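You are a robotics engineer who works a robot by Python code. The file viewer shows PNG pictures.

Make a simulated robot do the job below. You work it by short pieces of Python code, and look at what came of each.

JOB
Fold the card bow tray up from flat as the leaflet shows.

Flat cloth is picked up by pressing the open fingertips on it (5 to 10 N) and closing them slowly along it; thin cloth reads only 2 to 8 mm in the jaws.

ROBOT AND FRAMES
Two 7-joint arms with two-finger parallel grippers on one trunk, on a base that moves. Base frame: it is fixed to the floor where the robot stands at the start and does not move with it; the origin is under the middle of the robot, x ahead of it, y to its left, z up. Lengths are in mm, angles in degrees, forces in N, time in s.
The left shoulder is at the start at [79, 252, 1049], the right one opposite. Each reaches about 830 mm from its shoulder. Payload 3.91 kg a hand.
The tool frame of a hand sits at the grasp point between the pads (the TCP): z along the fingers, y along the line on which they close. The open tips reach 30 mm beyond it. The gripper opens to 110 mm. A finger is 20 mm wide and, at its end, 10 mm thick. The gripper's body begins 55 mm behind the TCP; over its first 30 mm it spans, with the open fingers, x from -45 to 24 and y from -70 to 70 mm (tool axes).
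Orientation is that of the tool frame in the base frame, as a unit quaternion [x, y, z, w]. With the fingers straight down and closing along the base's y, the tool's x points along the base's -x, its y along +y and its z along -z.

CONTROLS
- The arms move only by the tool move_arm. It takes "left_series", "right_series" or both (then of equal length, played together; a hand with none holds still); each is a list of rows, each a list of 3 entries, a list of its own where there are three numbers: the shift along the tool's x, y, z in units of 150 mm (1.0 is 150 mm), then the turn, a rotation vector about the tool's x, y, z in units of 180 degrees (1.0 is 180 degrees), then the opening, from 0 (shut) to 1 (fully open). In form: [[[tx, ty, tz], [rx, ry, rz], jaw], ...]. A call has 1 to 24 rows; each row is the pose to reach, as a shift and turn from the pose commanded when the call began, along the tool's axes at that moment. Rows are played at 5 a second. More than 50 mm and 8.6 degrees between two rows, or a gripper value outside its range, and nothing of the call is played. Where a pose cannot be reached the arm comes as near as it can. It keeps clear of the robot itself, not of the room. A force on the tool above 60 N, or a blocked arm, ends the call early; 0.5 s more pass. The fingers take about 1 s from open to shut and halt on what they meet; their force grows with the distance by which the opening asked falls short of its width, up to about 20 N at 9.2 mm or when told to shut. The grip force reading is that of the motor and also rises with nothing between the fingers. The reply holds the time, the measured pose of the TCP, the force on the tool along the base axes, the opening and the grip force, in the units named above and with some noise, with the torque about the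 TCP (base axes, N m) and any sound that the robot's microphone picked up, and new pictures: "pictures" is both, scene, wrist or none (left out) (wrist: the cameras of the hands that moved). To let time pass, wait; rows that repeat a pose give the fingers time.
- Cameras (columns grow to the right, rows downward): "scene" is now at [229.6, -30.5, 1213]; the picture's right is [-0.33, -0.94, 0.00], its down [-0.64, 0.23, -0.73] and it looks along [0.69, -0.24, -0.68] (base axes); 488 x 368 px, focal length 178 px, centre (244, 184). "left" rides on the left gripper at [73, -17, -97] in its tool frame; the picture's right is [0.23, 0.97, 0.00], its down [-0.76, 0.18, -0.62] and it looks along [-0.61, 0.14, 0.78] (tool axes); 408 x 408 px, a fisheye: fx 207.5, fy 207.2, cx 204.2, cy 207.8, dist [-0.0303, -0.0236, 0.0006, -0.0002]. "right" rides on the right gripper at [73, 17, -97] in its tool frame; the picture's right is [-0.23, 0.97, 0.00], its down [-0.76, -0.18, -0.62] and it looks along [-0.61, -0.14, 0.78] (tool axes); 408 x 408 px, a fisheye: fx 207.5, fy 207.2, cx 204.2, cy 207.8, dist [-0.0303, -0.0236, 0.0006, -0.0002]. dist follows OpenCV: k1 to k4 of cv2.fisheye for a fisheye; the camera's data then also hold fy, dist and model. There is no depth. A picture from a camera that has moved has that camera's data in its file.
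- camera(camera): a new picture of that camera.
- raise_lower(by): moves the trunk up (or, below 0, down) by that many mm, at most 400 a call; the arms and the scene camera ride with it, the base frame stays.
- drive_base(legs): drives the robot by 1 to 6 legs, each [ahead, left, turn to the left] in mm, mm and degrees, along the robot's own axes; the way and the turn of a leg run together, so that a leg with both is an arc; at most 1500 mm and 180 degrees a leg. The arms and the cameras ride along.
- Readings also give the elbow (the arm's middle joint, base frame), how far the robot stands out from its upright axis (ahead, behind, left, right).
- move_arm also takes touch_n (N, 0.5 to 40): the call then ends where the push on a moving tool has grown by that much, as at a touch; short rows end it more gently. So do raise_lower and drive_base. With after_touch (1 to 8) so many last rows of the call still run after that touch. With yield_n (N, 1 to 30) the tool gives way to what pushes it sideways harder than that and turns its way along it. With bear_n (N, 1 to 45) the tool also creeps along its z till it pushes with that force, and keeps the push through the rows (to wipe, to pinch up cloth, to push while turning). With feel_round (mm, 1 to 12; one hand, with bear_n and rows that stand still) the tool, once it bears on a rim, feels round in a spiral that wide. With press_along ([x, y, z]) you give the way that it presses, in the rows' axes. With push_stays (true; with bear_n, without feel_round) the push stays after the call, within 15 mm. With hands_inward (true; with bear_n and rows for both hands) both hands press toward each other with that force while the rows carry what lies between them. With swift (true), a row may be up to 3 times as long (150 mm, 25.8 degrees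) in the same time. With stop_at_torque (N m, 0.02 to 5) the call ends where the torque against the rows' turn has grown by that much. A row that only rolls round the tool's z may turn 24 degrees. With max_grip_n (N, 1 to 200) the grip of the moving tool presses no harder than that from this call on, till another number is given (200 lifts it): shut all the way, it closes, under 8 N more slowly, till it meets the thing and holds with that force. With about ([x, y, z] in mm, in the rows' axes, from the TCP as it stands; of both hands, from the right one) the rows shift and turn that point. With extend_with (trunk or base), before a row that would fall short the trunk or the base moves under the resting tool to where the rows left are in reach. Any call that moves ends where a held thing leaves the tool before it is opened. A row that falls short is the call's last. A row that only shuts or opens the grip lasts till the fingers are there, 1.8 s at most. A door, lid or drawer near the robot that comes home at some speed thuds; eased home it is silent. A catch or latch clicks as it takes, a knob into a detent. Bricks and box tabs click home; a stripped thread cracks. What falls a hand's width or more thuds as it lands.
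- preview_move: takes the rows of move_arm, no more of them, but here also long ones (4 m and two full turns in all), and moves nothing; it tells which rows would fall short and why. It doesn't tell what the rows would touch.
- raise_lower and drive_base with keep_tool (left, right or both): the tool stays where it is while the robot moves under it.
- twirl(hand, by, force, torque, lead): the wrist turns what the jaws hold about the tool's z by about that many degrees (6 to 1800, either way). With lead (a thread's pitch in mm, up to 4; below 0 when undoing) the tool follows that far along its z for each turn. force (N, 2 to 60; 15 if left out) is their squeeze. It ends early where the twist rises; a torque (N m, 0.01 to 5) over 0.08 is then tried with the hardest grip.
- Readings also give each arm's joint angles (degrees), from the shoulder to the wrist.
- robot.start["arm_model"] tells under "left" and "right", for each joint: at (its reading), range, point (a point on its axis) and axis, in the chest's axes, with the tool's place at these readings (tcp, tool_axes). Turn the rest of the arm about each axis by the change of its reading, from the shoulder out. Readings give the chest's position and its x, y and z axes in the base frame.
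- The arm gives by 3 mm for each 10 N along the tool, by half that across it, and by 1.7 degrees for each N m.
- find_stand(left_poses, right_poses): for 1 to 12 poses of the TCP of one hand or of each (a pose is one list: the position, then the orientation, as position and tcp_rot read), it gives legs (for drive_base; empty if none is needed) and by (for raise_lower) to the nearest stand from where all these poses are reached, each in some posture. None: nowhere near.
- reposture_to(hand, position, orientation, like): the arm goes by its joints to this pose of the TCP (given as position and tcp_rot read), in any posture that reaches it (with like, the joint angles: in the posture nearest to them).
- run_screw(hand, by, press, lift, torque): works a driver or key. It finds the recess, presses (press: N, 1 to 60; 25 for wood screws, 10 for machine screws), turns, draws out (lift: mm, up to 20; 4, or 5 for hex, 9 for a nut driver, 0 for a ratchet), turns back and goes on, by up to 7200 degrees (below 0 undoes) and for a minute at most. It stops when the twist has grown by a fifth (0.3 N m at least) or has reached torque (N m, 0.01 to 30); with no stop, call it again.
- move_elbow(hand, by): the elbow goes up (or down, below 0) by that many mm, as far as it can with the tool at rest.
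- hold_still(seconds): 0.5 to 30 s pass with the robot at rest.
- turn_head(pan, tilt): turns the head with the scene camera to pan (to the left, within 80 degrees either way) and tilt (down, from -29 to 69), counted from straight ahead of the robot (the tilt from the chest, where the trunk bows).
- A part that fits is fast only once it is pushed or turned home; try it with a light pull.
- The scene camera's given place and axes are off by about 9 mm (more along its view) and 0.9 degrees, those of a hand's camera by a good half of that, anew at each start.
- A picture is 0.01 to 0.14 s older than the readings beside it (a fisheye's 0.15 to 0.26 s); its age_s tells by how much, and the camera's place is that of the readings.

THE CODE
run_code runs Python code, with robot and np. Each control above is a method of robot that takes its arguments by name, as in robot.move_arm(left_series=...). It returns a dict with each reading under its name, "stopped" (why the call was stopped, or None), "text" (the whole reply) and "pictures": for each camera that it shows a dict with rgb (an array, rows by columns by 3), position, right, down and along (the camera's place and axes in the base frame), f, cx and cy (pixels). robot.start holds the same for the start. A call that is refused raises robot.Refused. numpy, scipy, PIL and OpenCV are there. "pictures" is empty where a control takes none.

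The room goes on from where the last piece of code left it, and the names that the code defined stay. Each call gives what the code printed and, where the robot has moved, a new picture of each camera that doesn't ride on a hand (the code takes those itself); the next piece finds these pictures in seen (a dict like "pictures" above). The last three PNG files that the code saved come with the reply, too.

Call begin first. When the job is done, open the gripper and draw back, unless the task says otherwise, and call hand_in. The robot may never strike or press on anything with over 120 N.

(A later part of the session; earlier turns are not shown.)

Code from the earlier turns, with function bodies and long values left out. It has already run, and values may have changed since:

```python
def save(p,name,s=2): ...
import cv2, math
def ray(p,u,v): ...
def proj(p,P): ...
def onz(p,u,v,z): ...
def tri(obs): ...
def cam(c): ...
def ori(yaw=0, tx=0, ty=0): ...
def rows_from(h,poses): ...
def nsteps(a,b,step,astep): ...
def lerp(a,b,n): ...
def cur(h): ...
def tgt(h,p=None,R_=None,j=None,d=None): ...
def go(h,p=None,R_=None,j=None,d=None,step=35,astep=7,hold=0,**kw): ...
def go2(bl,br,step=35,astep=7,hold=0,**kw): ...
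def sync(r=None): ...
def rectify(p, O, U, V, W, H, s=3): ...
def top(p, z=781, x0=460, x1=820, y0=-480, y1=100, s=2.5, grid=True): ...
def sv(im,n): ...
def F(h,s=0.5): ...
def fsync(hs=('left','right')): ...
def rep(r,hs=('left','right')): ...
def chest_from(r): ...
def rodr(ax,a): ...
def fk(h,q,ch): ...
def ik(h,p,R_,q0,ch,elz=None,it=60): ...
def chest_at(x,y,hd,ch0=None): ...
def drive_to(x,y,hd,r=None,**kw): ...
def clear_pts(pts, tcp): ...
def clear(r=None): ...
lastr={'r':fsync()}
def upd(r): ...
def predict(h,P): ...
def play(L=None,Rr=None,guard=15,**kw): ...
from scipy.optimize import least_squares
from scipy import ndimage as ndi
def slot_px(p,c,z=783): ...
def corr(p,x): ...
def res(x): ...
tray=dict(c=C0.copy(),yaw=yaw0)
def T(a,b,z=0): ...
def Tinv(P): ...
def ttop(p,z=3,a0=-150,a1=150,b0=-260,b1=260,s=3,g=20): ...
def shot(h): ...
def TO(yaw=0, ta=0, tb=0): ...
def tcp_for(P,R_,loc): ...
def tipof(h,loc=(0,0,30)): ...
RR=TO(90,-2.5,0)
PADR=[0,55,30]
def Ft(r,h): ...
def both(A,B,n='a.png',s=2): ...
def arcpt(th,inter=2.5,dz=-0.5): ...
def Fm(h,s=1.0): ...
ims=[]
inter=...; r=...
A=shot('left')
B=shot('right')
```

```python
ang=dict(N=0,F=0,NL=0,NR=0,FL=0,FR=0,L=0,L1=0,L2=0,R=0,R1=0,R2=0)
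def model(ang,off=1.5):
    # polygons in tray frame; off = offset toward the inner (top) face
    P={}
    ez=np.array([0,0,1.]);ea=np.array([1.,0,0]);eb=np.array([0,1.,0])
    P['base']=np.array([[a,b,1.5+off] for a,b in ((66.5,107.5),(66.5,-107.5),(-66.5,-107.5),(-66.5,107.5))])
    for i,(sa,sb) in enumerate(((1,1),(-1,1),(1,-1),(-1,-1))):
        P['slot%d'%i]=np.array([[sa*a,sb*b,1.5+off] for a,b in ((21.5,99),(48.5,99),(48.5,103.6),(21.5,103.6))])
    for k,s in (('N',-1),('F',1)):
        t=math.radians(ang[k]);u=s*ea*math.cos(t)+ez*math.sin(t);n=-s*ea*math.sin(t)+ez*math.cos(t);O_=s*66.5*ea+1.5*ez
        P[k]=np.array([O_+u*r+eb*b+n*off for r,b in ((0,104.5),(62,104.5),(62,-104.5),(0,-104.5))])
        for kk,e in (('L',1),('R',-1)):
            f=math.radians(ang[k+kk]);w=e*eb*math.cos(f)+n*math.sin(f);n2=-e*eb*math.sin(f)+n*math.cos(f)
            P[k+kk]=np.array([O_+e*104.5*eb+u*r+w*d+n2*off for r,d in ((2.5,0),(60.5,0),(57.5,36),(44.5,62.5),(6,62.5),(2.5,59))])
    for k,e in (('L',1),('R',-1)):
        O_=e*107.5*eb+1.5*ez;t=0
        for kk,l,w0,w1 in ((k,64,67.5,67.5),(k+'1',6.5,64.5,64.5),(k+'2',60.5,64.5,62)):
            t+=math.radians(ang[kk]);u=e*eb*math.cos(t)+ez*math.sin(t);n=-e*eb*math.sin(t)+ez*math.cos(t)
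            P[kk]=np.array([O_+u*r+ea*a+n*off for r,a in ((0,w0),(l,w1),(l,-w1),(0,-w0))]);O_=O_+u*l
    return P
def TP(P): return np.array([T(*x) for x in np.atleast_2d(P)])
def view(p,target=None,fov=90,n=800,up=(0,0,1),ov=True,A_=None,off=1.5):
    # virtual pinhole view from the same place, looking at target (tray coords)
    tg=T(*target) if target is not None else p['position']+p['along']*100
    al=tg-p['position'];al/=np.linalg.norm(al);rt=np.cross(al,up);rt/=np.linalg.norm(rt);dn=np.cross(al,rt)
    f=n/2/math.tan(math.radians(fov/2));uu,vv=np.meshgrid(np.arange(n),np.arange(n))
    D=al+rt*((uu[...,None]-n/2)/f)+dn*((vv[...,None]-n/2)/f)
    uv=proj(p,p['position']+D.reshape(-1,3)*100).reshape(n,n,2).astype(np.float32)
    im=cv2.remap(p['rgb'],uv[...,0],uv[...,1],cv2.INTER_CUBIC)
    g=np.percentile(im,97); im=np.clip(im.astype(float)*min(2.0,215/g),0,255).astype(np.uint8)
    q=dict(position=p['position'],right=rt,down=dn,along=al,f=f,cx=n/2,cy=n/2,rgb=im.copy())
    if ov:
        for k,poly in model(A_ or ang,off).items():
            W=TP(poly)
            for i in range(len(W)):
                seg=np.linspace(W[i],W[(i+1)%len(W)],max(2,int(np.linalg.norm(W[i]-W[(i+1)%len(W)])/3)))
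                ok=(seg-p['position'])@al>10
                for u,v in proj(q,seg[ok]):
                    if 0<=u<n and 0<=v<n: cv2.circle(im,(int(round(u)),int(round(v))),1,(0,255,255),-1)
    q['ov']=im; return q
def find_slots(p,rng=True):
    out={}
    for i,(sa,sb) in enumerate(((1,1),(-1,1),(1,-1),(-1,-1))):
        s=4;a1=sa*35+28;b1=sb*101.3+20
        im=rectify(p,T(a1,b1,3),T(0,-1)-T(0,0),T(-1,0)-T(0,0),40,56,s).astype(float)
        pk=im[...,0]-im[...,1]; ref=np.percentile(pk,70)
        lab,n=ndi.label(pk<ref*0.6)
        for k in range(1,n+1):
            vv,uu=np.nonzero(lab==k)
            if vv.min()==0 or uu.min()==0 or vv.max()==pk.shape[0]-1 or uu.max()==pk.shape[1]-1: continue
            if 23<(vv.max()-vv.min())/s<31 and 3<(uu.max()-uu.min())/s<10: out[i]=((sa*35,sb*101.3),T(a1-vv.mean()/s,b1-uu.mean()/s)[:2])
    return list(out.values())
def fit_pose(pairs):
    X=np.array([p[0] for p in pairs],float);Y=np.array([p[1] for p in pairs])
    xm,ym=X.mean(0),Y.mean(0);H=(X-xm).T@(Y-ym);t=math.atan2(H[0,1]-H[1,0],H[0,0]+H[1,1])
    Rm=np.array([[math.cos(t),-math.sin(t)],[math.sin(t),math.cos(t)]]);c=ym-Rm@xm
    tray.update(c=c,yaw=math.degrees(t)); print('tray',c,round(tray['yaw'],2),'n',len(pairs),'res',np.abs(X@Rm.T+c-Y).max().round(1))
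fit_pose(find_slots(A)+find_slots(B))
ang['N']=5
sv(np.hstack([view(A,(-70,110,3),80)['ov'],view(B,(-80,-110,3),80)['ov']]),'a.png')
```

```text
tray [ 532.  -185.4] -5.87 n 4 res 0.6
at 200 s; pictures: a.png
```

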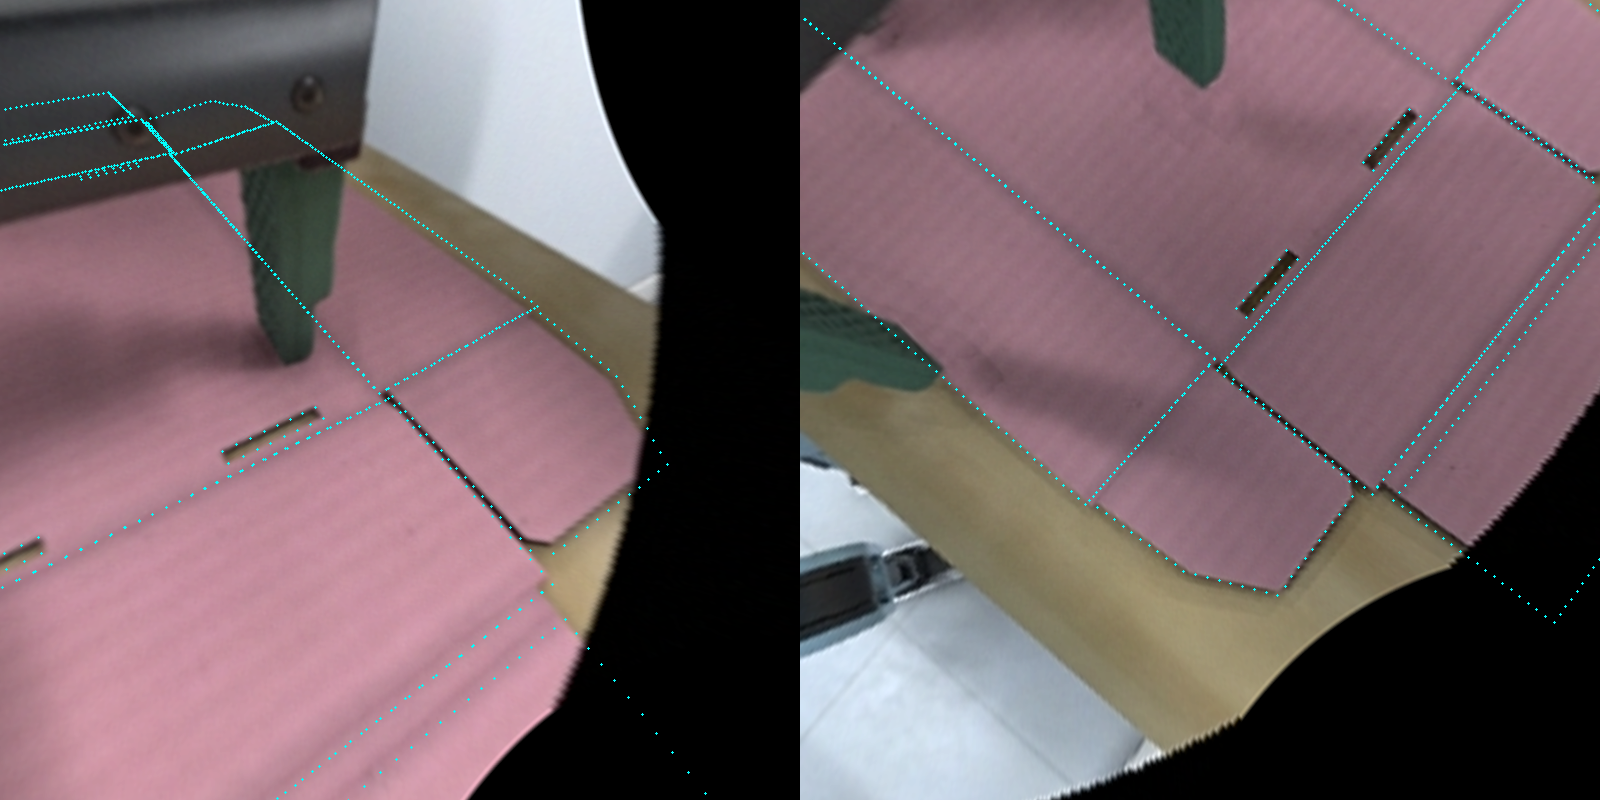

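```python
go('left',d=[0,0,-2.5],hold=1,quiet=True)
def wallpose(th,phi,depth,inter,b,s=-1,yaw=90,pad=PADR):
    # pad contact 'depth' above the tip, on the wall's outer top corner
    t=math.radians(th); a=66.5+62*math.cos(t)+1.5*math.sin(t)-inter; z=1.5+62*math.sin(t)-1.5*math.cos(t)
    R_=TO(yaw,s*phi,0); return (tcp_for(T(s*a,b,z),R_,[pad[0],pad[1],30-depth]),R_,1.0)
RR=TO(90,-8,0)
go('right',tcp_for(T(-138,-15,20),RR,PADR),RR,step=10,quiet=True)
go('right',tcp_for(T(-138,-15,0.8),RR,PADR),step=4,hold=2,quiet=True); print(tipof('right',PADR),Fm('right'))
for a in (-130,-127,-126,-125,-124,-123):
    r=go('right',tcp_for(T(a,-15,0.8),RR,PADR),step=3,hold=2,quiet=True); f=Ft(r,'right'); print(a,tipof('right',PADR),f,Ft(r,'left'))
    if f[0]<-5.5: break
inter=128.5+a; clear(r)
P=[wallpose(th,ph,2.5,inter,-15) for th,ph in ((4,9),(6,11),(8,14),(11,17),(14,20),(17,23),(20,25),(23,25),(26,25),(30,25))]
print(predict('right',P))
```

```text
[-139.4  -16.     1.2] [-0.4 -0.2  0.4]
-130 [-130.   -14.9    1.7] [ 0.3 -0.4  0.6] [ 2.9  0.1 22. ]
-127 [-128.   -14.5    1. ] [-2.4  0.3  0. ] [ 2.6  0.3 21.4]
-126 [-127.9  -14.5    1.2] [-3.8 -0.9 -0.6] [ 1.6 -0.8 20.5]
-125 [-127.8  -14.5    0.9] [-5.4  0.9  0.4] [ 2.6 -0.2 19.8]
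-124 [-127.6  -16.2    1.7] [-6.7  1.3  0. ] [ 3.1 -0.6 21.2]
  clear left {'wall': 410, 'leaf': 67, 'shelf': 196, 'table': 45}
  clear right {'wall': 60, 'leaf': 248, 'shelf': 296, 'table': 53}
({'wall': 38, 'leaf': 248, 'shelf': 298, 'table': 55}, 25, np.float64(0.1), array([ 132.5,   26.2, -104.7,  117.8,   68.8,  -67.2,  -18.5]), array([ 188.6, -422.4, 1099.8]))
at 208 s; pictures: scene
```

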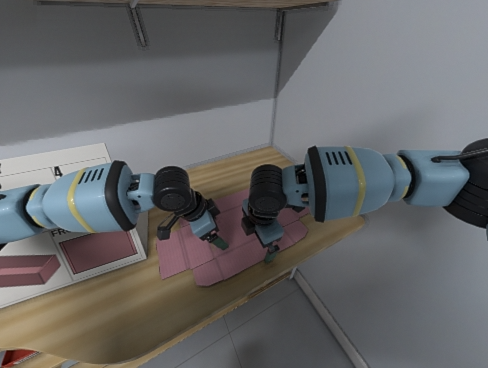

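```python
for i in range(0,len(P),2):
    r=play(None,P[i:i+2],quiet=True); f=Ft(r,'right'); print(i,tipof('right',PADR),f,Ft(r,'left'))
    if np.linalg.norm(f)<1.5: break
A=shot('left');B=shot('right'); fit_pose(find_slots(A)+find_slots(B)); ang['N']=30
sv(np.hstack([view(A,(-70,110,3),80)['ov'],view(B,(-80,-60,3),90)['ov']]),'a.png')
```

```text
0 [-128.2  -16.2    3.8] [-9.  -1.9 -0.5] [ 3.7 -0.6 19.3]
2 [-127.   -15.5    9.8] [-8.9 -1.2 -0.9] [ 2.5  0.3 20.6]
4 [-124.9  -16.2   16.5] [-9.6 -1.8  0.2] [ 2.9  0.7 21.3]
6 [-123.1  -14.9   21.7] [-9.1 -1.  -1.5] [ 3.6  0.5 20.4]
8 [-119.2  -15.9   30. ] [-9.8 -0.8 -0.5] [ 3.3 -0.4 21.2]
tray [ 533.5 -185.1] -5.79 n 4 res 0.8
at 213 s; pictures: scene, a.png
```

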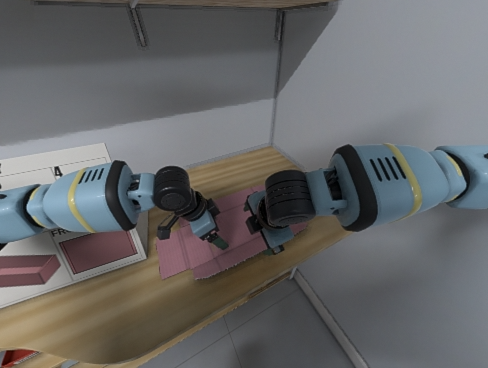

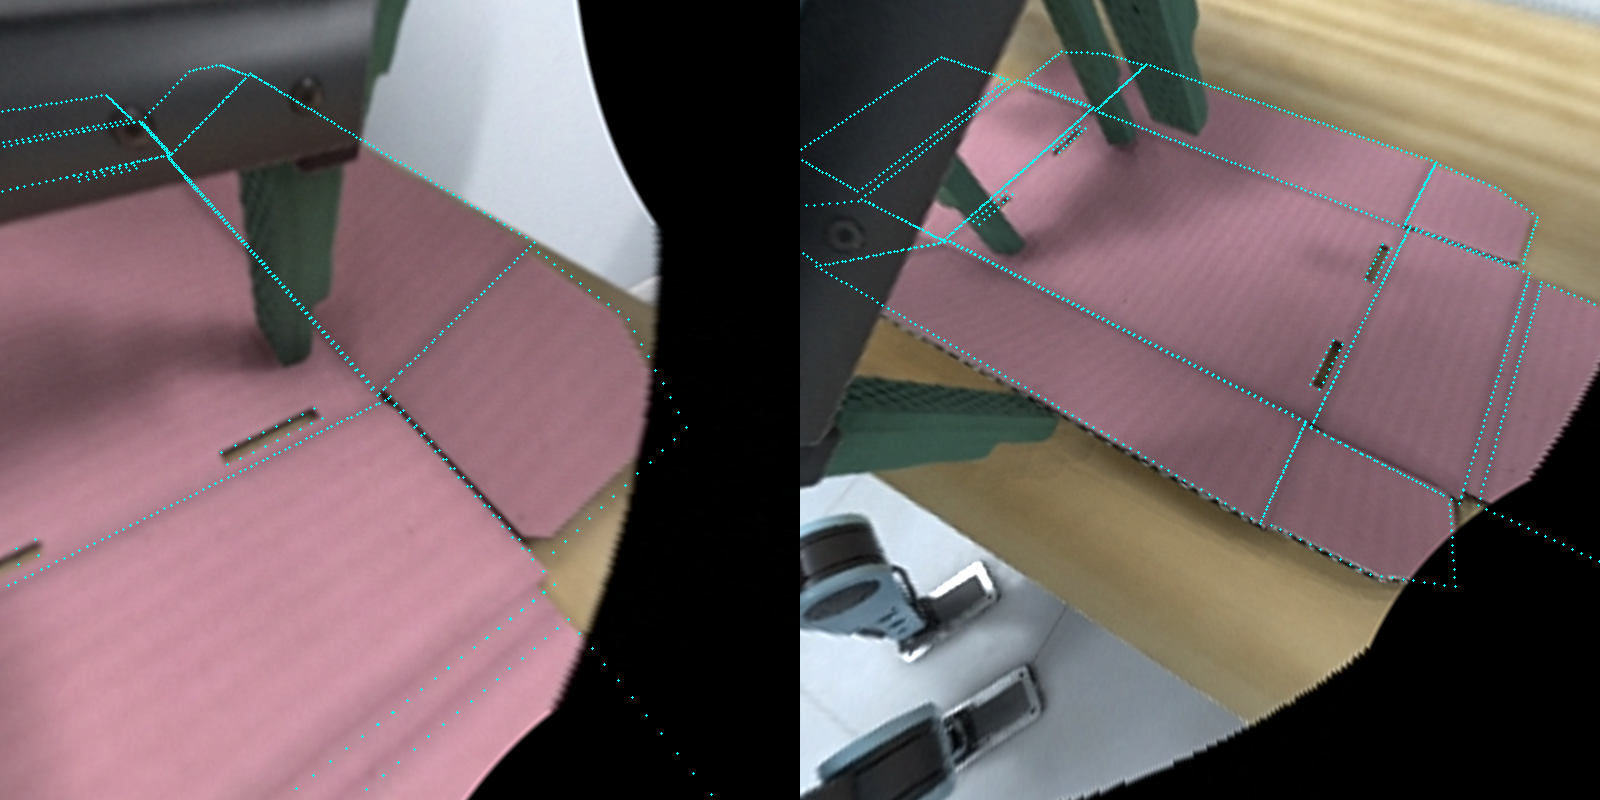

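```python
def wallpush(th,phi,r_,b,s=-1,yaw=90,pad=PADR,inter=0):
    # tip edge of the pad on the wall's outer face at radius r_
    t=math.radians(th); a=66.5+r_*math.cos(t)+1.5*math.sin(t)-inter; z=1.5+r_*math.sin(t)-1.5*math.cos(t)
    R_=TO(yaw,s*phi,0); return (tcp_for(T(s*a,b,z),R_,pad),R_,1.0)
P=[wallpose(th,25,d,it,-15) for th,d,it in ((34,2.5,2.8),(38,2.5,2.6),(42,3,2.4),(46,3,2.2),(50,3,2),(54,4,2),(58,5,2),(62,7,2))]
P+=[wallpush(th,ph,r_,-15,inter=2) for th,ph,r_ in ((65,24,53),(68,21,52),(72,17,52),(76,13,52),(80,9,52),(80,9,52))]
for i in range(0,len(P),2):
    r=play(None,P[i:i+2],quiet=True); f=Ft(r,'right'); print(i,tipof('right',PADR),f,Ft(r,'left'))
    if np.linalg.norm(f)<1.5: break
A1=shot('left');B1=shot('right')
for th in (75,70,65,60,55,50,45):
    r=play(None,[wallpush(th,9,62,-15,inter=0)[:1]+(TO(90,-9,0),1.0)]*0+[(tcp_for(T(-66.5-62*math.cos(math.radians(th))-1.5,-15,62*math.sin(math.radians(th))),TO(90,-9,0),[0,55,20]),TO(90,-9,0),1.0)]*3,quiet=True); f=Ft(r,'right'); print(th,tipof('right',PADR),f)
A=shot('left');B=shot('right'); fit_pose(find_slots(A)+find_slots(B)); ang['N']=55
sv(np.hstack([view(A,(-70,110,3),80)['ov'],view(B,(-80,-60,3),90)['ov']]),'a.png')
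```

```text
0 [-116.2  -16.1   36.9] [-7.3 -2.7 -0.1] [ 4.3  1.4 22. ]
2 [-110.6  -15.1   41.2] [-5.8 -2.8  0.3] [ 3.   1.  20.7]
4 [-102.8  -15.5   47.9] [-4.9 -1.   0.3] [ 3.5  1.3 21.4]
6 [-95.  -16.   49.5] [-4.2 -0.9 -0.6] [ 2.5 -0.  20.8]
8 [-87.6 -14.4  49.2] [-4.2 -1.1  0.3] [ 3.9  1.5 20.6]
10 [-79.9 -14.   50.5] [-4.6  1.5 -0.3] [ 4.   0.  21.1]
12 [-75.9 -15.1  52.5] [-3.5 -1.6 -0.9] [ 2.6  1.3 22. ]
75 [-82.6 -14.6  52.3] [-1.5 -1.   0.5]
70 [-86.8 -14.6  51.2] [-0.7 -0.1  0.9]
65 [-93.  -14.3  48.7] [-1.2 -0.8 -0.2]
60 [-96.4 -14.4  44.9] [-1.   0.4  0. ]
55 [-101.8  -14.8   42.9] [-0.9 -0.9  0. ]
50 [-106.   -13.8   38.8] [-0.  -0.6  0.1]
45 [-110.3  -15.2   35.5] [ 0.3  0.6 -0.2]
tray [ 533.8 -185.2] -5.67 n 5 res 1.0
at 226 s; pictures: scene, a.png
```

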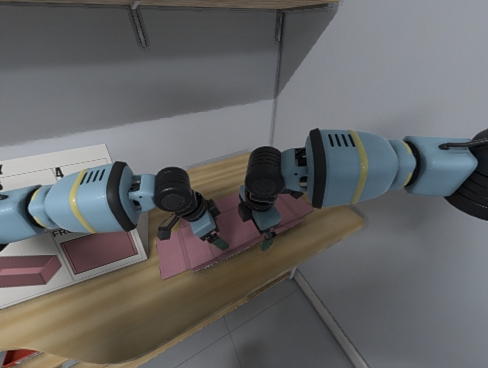

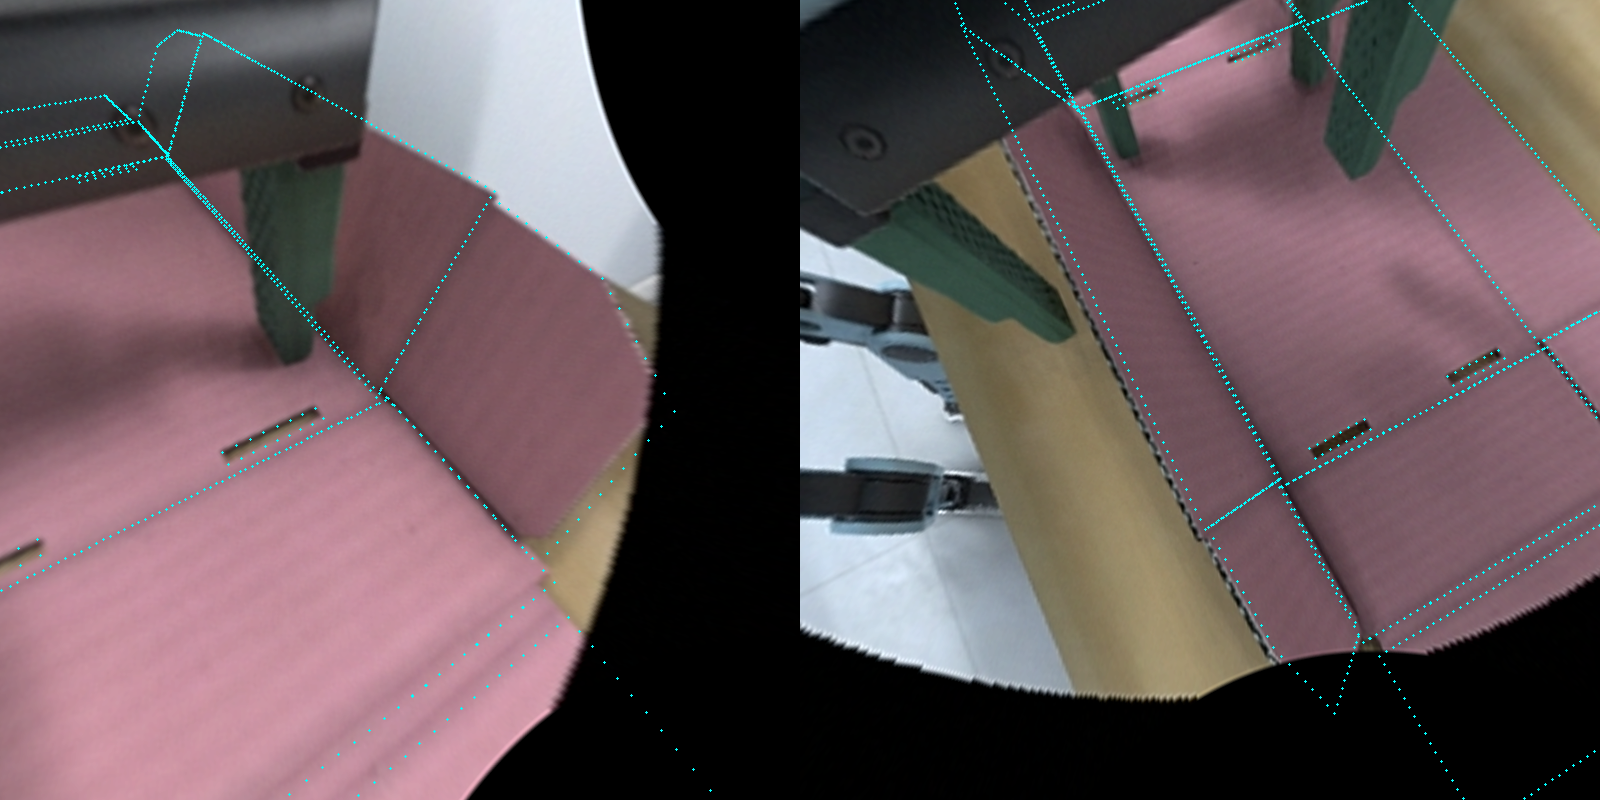

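```python
def press(h,a,b,R_,j,N=20,zc=6.4,up=12):
    # set the fingertips on the base (contact when tip centre is at zc) and push with about N
    go(h,tcp_for(T(a,b,zc+up),R_,[0,0,30]),R_,j=j,step=25,hold=2,quiet=True)
    go(h,tcp_for(T(a,b,zc+1),R_,[0,0,30]),step=6,quiet=True)
    r=go(h,tcp_for(T(a,b,zc-N/2.0),R_,[0,0,30]),step=3,hold=2,quiet=True); print('press',h,tipof(h),Ft(r,h)); return r
go('left',d=[0,0,22],step=8,quiet=True)
RL=TO(-90,0,20); press('left',28,70,RL,0.75,20)
def wallpush(th,phi,r_,b,s=-1,yaw=90,sg=1,j=1.0,inter=0):
    t=math.radians(th); a=66.5+r_*math.cos(t)+1.5*math.sin(t)-inter; z=1.5+r_*math.sin(t)-1.5*math.cos(t)
    R_=TO(yaw,s*phi,0); return (tcp_for(T(s*a,b,z),R_,[0,sg*55*j,30]),R_,j)
# narrow the jaws while clear of the wall
RR=TO(90,-15,0)
go('right',tcp_for(T(-108,-10,41),RR,[0,27.5,30]),RR,j=1,step=10,quiet=True); go('right',j=0.5,hold=3,quiet=True)
def edgepose(th,phi,depth,b,s=-1,yaw=90,sg=1,j=1.0,inter=0):
    t=math.radians(th); a=66.5+62*math.cos(t)+1.5*math.sin(t)-inter; z=1.5+62*math.sin(t)-1.5*math.cos(t)
    R_=TO(yaw,s*phi,0); return (tcp_for(T(s*a,b,z),R_,[0,sg*55*j,30-depth]),R_,j)
P=[edgepose(th,15,10,-10,j=.5,inter=1) for th in (54,58,62,66,70,74)]+[wallpush(th,ph,52,-10,j=.5,inter=1.5) for th,ph in ((78,12),(83,7),(88,3),(93,0),(98,0),(103,0),(108,0),(112,0),(115,0),(115,0))]
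for i in range(0,len(P),4):
    r=play(None,P[i:i+4],quiet=True); print(i,tipof('right',[0,27.5,30]),Ft(r,'right'),Ft(r,'left'))
A1=shot('left');B1=shot('right'); print(tipof('right',[0,27.5,30]),Ft(lastr['r'],'right'))
r=play(None,[wallpush(th,0,52,-10,j=.5) for th in (108,100,92,85,78,72,72)],quiet=True)
A=shot('left');B=shot('right'); fit_pose(find_slots(A)+find_slots(B)); ang['N']=90
sv(np.hstack([view(A,(-70,110,3),80)['ov'],view(B,(-60,-60,30),90)['ov']]),'a.png')
```

```text
press left [27.3 69.9  6.4] [-0.8  3.5 19.8]
0 [-90.9  -8.8  47. ] [-2.1  0.7 -1.2] [-0.8  2.9 20. ]
4 [-72.5  -9.1  52.8] [-2.2 -0.9 -1.2] [ 0.1  0.6 18.5]
8 [-56.1  -8.5  53.8] [-4.   0.9  0.6] [ 0.9  1.4 18.6]
12 [-45.9  -9.4  50. ] [-4.3  2.1 -0.1] [ 0.6  1.4 18.1]
[-45.8  -9.3  50. ] [-4.2  1.4 -0.7]
tray [ 533.7 -186.7] -4.82 n 5 res 1.5
at 241 s; pictures: scene, a.png
```

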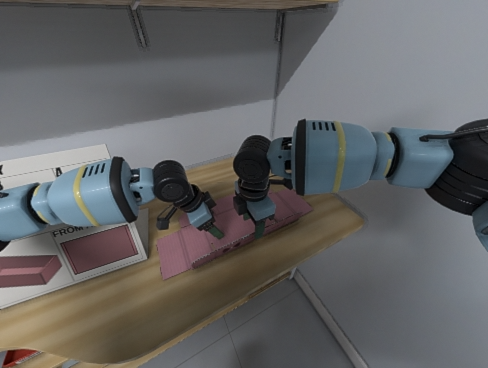

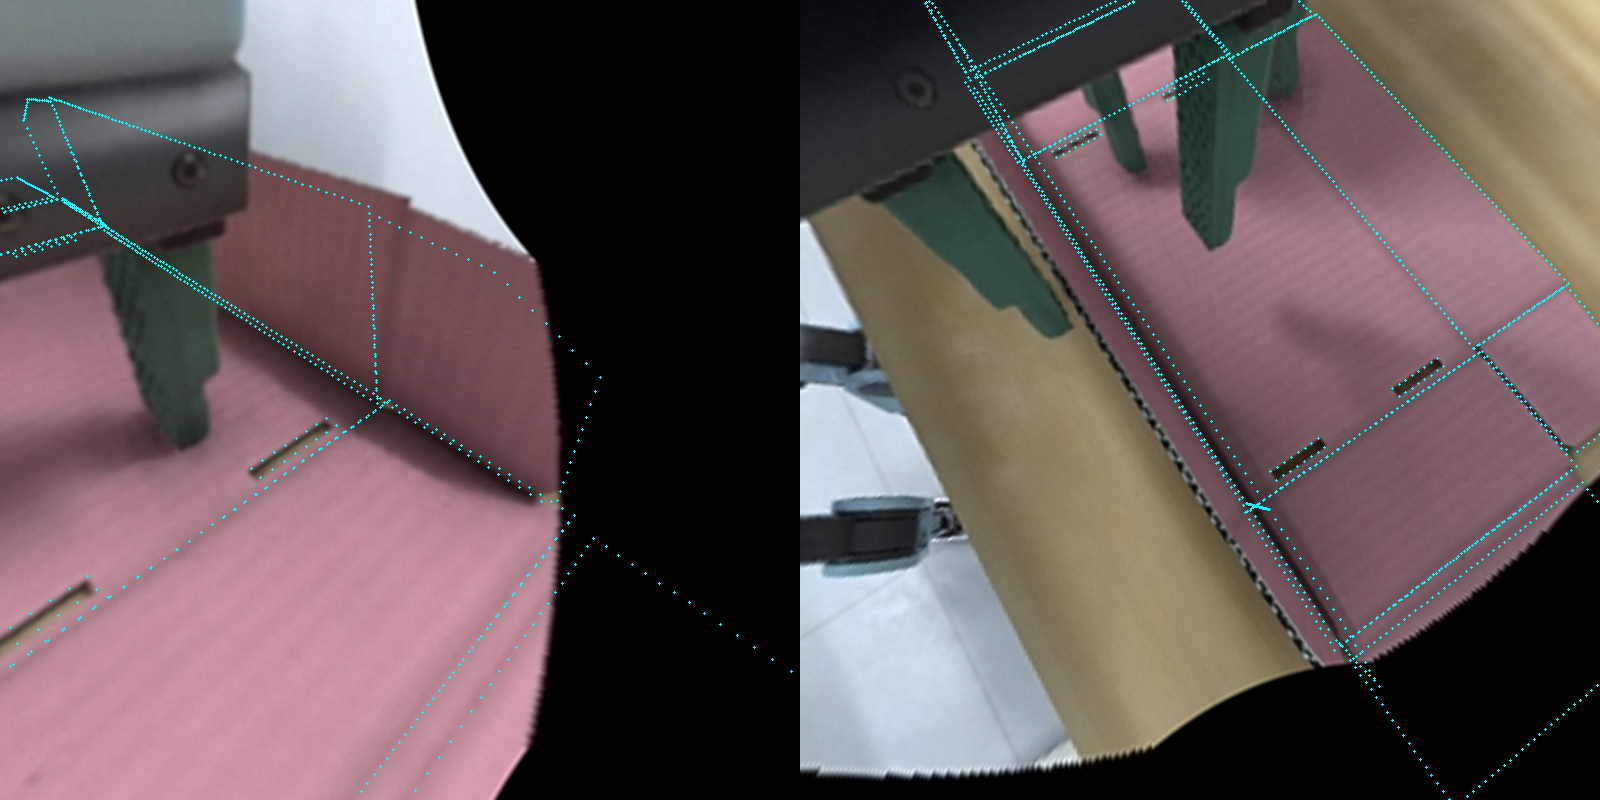

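```python
def solve_ang(keys,obs,off=1.5):
    # obs: (view,u,v,panel,i[,j]) vertex i or edge i-j of the panel
    def f(x):
        A_=dict(ang);A_.update(zip(keys,x));M=model(A_,off);o=[]
        for ob in obs:
            q,u,v,k=ob[:4];W=TP(M[k])
            if len(ob)==5: o+=list(proj(q,W[ob[4]])[0]-[u,v])
            else:
                O_,d=ray(q,u,v);e=W[ob[5]]-W[ob[4]];n=np.cross(d,e);o.append(3*(W[ob[4]]-O_)@n/np.linalg.norm(n))
        return o
    s=least_squares(f,[ang[k] for k in keys]); ang.update(zip(keys,[round(float(x),1) for x in s.x])); print({k:ang[k] for k in keys},np.round(s.fun,1))
qa=view(A,(-70,110,3),80);qb=view(B,(-60,-60,30),90)
solve_ang(['N'],[(qa,410,197,'N',1)]); solve_ang(['N'],[(qb,310,345,'N',1,2)],0)
def overbend(h,s,b,th1,yaw,sg,j=.5,th0=78,back=72,hold=2):
    ths=list(np.arange(th0,th1,5))+[th1]*(1+hold)
    P=[wallpush(th,0,52,b,s,yaw,sg,j,inter=1.5) for th in ths]
    r=play(*((P,None) if h=='left' else (None,P)),quiet=True); t=tipof(h,[0,sg*55*j,30])
    print('at',t,'=> deg',round(math.degrees(math.atan2(t[2]-1.5,s*t[0]-66.5))+1.6,1),Ft(r,h))
    P=[wallpush(th,0,52,b,s,yaw,sg,j) for th in list(np.arange(th1-8,back,-8))+[back]*2]
    return play(*((P,None) if h=='left' else (None,P)),quiet=True)
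overbend('right',-1,-10,123,90,1)
A=shot('left');B=shot('right'); fit_pose(find_slots(A)+find_slots(B)); ang['N']=90
qa=view(A,(-70,110,3),80);qb=view(B,(-60,-60,30),90); sv(np.hstack([qa['ov'],qb['ov']]),'a.png')
```

```text
{'N': 76.3} [-0.  -0.1]
{'N': 79.0} [-0.]
at [-40.1 -10.1  47.7] => deg 121.4 [-3.5 -0.8  2.3]
tray [ 534.5 -186. ] -4.81 n 3 res 0.5
at 246 s; pictures: scene, a.png
```

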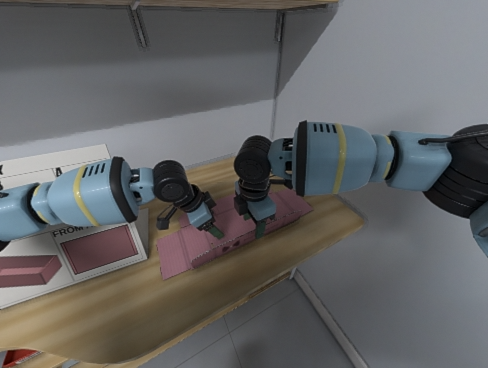

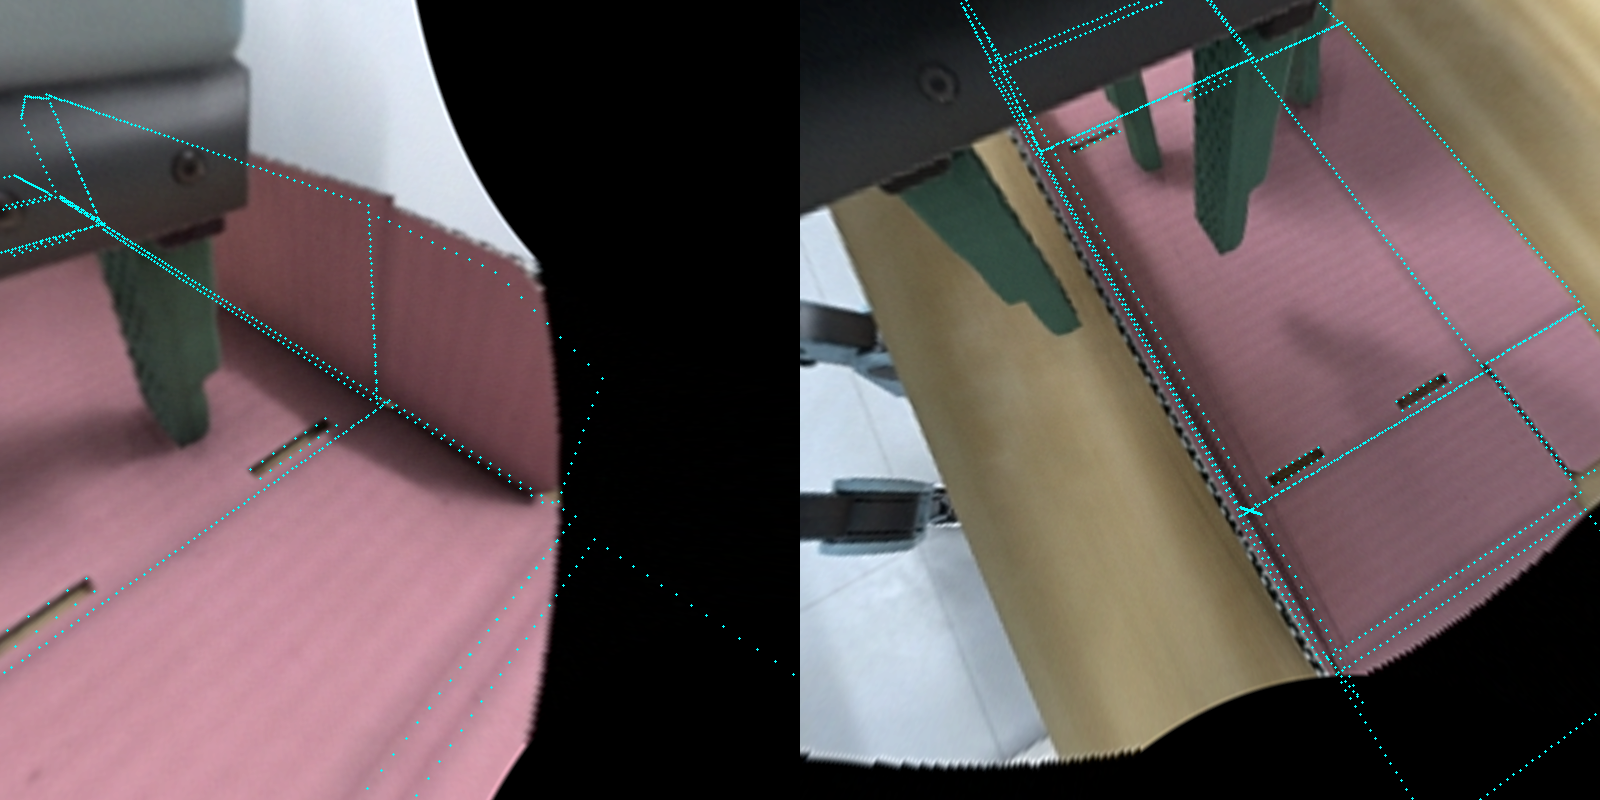

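```python
solve_ang(['N'],[(qb,310,302,'N',1,2)],0)
go('left',d=[0,0,22],step=8,quiet=True)
RL=TO(-90,0,20); press('left',42,70,RL,0.75,20)
overbend('right',-1,-10,133,90,1,th0=80,back=76)
A=shot('left');B=shot('right'); fit_pose(find_slots(A)+find_slots(B)); ang['N']=90
qa=view(A,(-70,110,3),80);qb=view(B,(-60,-60,30),90); sv(np.hstack([qa['ov'],qb['ov']]),'a.png')
```

```text
{'N': 83.7} [-0.]
press left [41.7 70.9  6.2] [-0.9  3.2 21.1]
at [-31.4  -9.5  42.9] => deg 131.9 [-3.4  0.2  3. ]
tray [ 533.  -184.9] -4.11 n 4 res 2.6
at 256 s; pictures: scene, a.png
```

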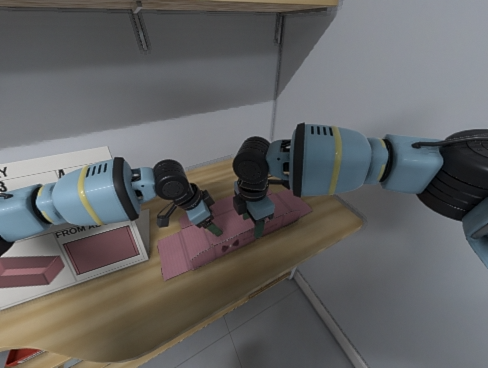

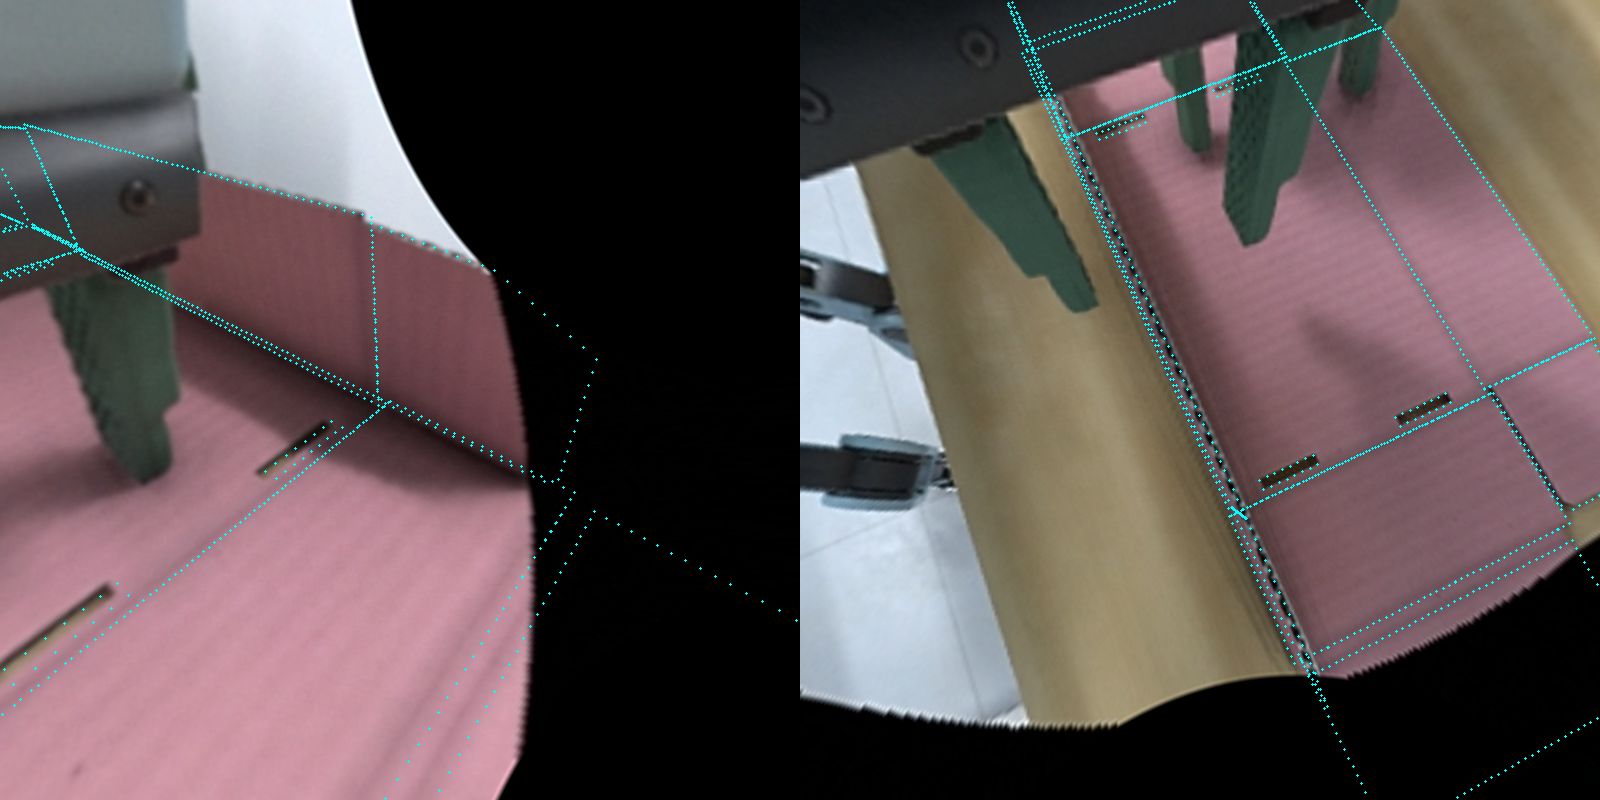

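```python
go('right',d=[0,0,60],step=20,quiet=True); go('left',d=[0,0,40],step=10,quiet=True); go('left',d=[0,0,50],step=25,quiet=True)
RR=TO(90,0,-20)
go2((tcp_for(T(0,60,100),TO(-90,0,10),[0,0,30]),TO(-90,0,10),1),(tcp_for(T(2,-70,95),RR,[0,0,30]),RR,0.8),hold=2); fsync()
A=shot('left');B=shot('right'); fit_pose(find_slots(A)+find_slots(B)); clear(lastr['r'])
qa=view(A,(0,40,3),100);qb=view(B,(0,-40,3),100); sv(np.hstack([qa['ov'],qb['ov']]),'a.png')
```

```text
t 261.1 stopped: None
  left [537.1, -118.4, 910.6] z [-0.01, -0.17, -0.99] y [1.0, -0.08, -0.0] F [-0.4, -0.9, 0.4] w 110.1 g 0.1 q [125, 27, -88, 100, 91, -83, 10] el [588, 216, 1079]
  right [529.8, -267.5, 903.4] z [0.02, 0.34, -0.94] y [-1.0, 0.07, 0.0] F [0.8, 0.6, 0.2] w 88.5 g 0.1 q [124, 19, -89, 68, 109, -84, -69] el [223, -396, 1072]
tray [ 533.8 -185.6] -4.54 n 3 res 0.3
  clear left {'wall': 383, 'leaf': 103, 'shelf': 144, 'table': 144}
  clear right {'wall': 66, 'leaf': 319, 'shelf': 171, 'table': 134}
at 263 s; pictures: scene, a.png
```

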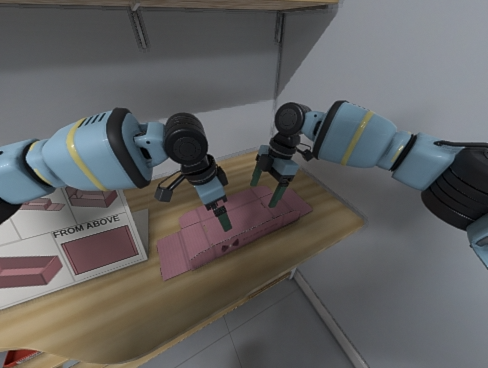

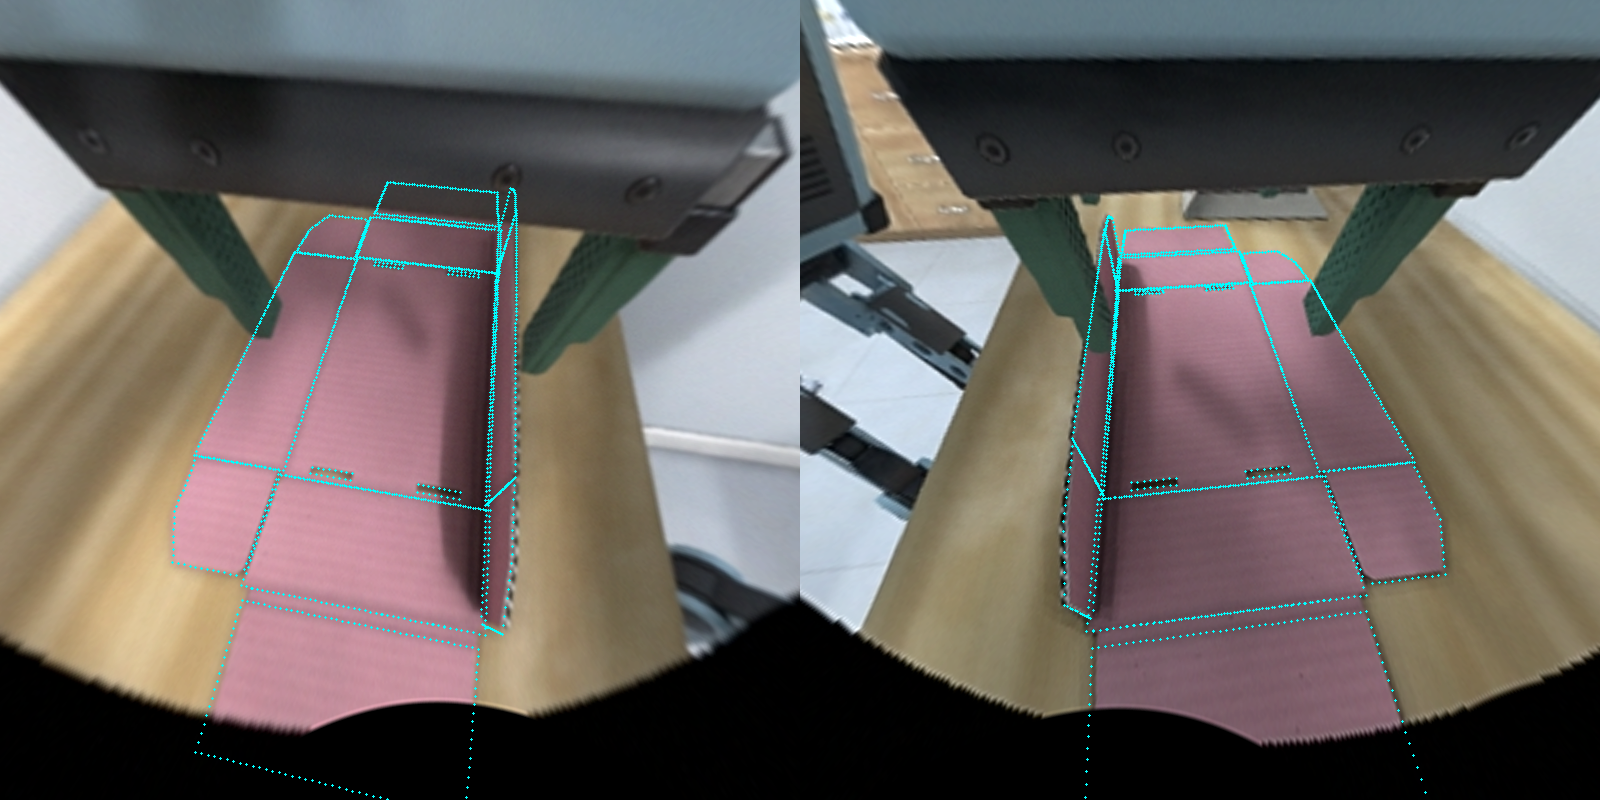

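```python
press('right',2,-70,RR,0.8,21)
RL=TO(-90,2.5,0); PADL=[0,55,30]
go('left',tcp_for(T(138,15,70),RL,PADL),RL,j=1,step=25,quiet=True)
go('left',tcp_for(T(138,15,8),RL,PADL),hold=2,step=15,quiet=True)
for z in (3,1,0,-1,-2):
    r=go('left',tcp_for(T(138,15,z),RL,PADL),hold=3,quiet=True); print(z,tipof('left',PADL),Ft(r,'left'))
    if r['left_contact_force'][2]>1.8: break
z0=z+0.5
for a in (132,129,127,126,125,124,123,122):
    r=go('left',tcp_for(T(a,15,z0),RL,PADL),step=3,hold=2,quiet=True); f=Ft(r,'left'); print(a,tipof('left',PADL),f,Ft(r,'right'))
    if f[0]>6.5: break
inter=128.5-a; clear(r)
```

```text
press right [  0.4 -66.9   6.5] [-5.8 -1.3 18.9]
3 [138.3  15.    0.5] [-0.4 -0.1 -0.1]
1 [137.2  13.8   1.3] [0.2 0.8 3.7]
132 [131.4  14.1   1.1] [0.4 0.9 3.6] [-2.4 -2.5 17.8]
129 [130.8  14.5   0.4] [ 2.8 -1.1  3.4] [-4.5 -1.5 18.3]
127 [129.6  14.6   1.3] [ 4.3 -2.   2.1] [-5.9 -3.3 18.8]
126 [129.3  14.6   1.1] [ 7.  -0.5  2.8] [-4.7 -2.1 18.9]
  clear left {'wall': 311, 'leaf': 64, 'shelf': 194, 'table': 47}
  clear right {'wall': 68, 'leaf': 303, 'shelf': 246, 'table': 45}
at 276 s; pictures: scene
```

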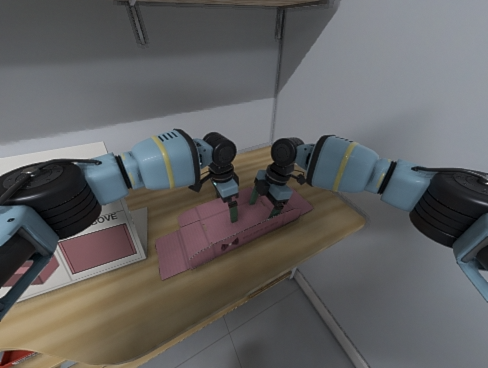

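```python
def edgepose(th,phi,depth,b,s=-1,yaw=90,sg=1,j=1.0,inter=0,dz=0):
    t=math.radians(th); a=66.5+62*math.cos(t)+1.5*math.sin(t)-inter; z=1.5+62*math.sin(t)-1.5*math.cos(t)+dz
    R_=TO(yaw,s*phi,0); return (tcp_for(T(s*a,b,z),R_,[0,sg*55*j,30-depth]),R_,j)
P=[edgepose(th,ph,0,15,1,-90,1,1.0,it,1.5) for th,ph,it in ((0,2.5,3.2),(2,3,3.4),(4,5,3.6),(6,8,3.8),(8,11,3.8),(11,14,3.8),(14,17,3.8),(17,20,3.6),(20,22,3.4),(23,22,3.2),(26,22,3),(30,22,2.8))]
print(predict('left',P))
for i in range(0,len(P),2):
    r=play(P[i:i+2],None,quiet=True); f=Ft(r,'left'); print(i,tipof('left',PADL),f,Ft(r,'right'))
    if np.linalg.norm(f)<1.5: break
A=shot('left');B=shot('right'); fit_pose(find_slots(A)+find_slots(B)); ang['F']=30
sv(np.hstack([view(A,(80,60,3),90)['ov'],view(B,(70,-110,3),80)['ov']]),'a.png')
```

```text
({'wall': 307, 'leaf': 64, 'shelf': 161, 'table': 49}, 16, np.float64(0.1), array([121. ,   4.4, -88.4,  40.4, 107.5, -99.2, -25. ]), array([ 541.1,   91.1, 1040.9]))
0 [127.7  15.3   1.2] [7.9 1.1 0.3] [-5.4 -1.3 17.9]
2 [126.5  16.7   5.2] [ 7.9  1.5 -0.8] [-5.5 -1.4 18.9]
4 [126.   14.3  12.1] [ 0.5 -0.4 -0.2] [-4.  -2.1 17.1]
tray [ 533.1 -185.4] -4.11 n 3 res 1.0
at 280 s; pictures: scene, a.png
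```

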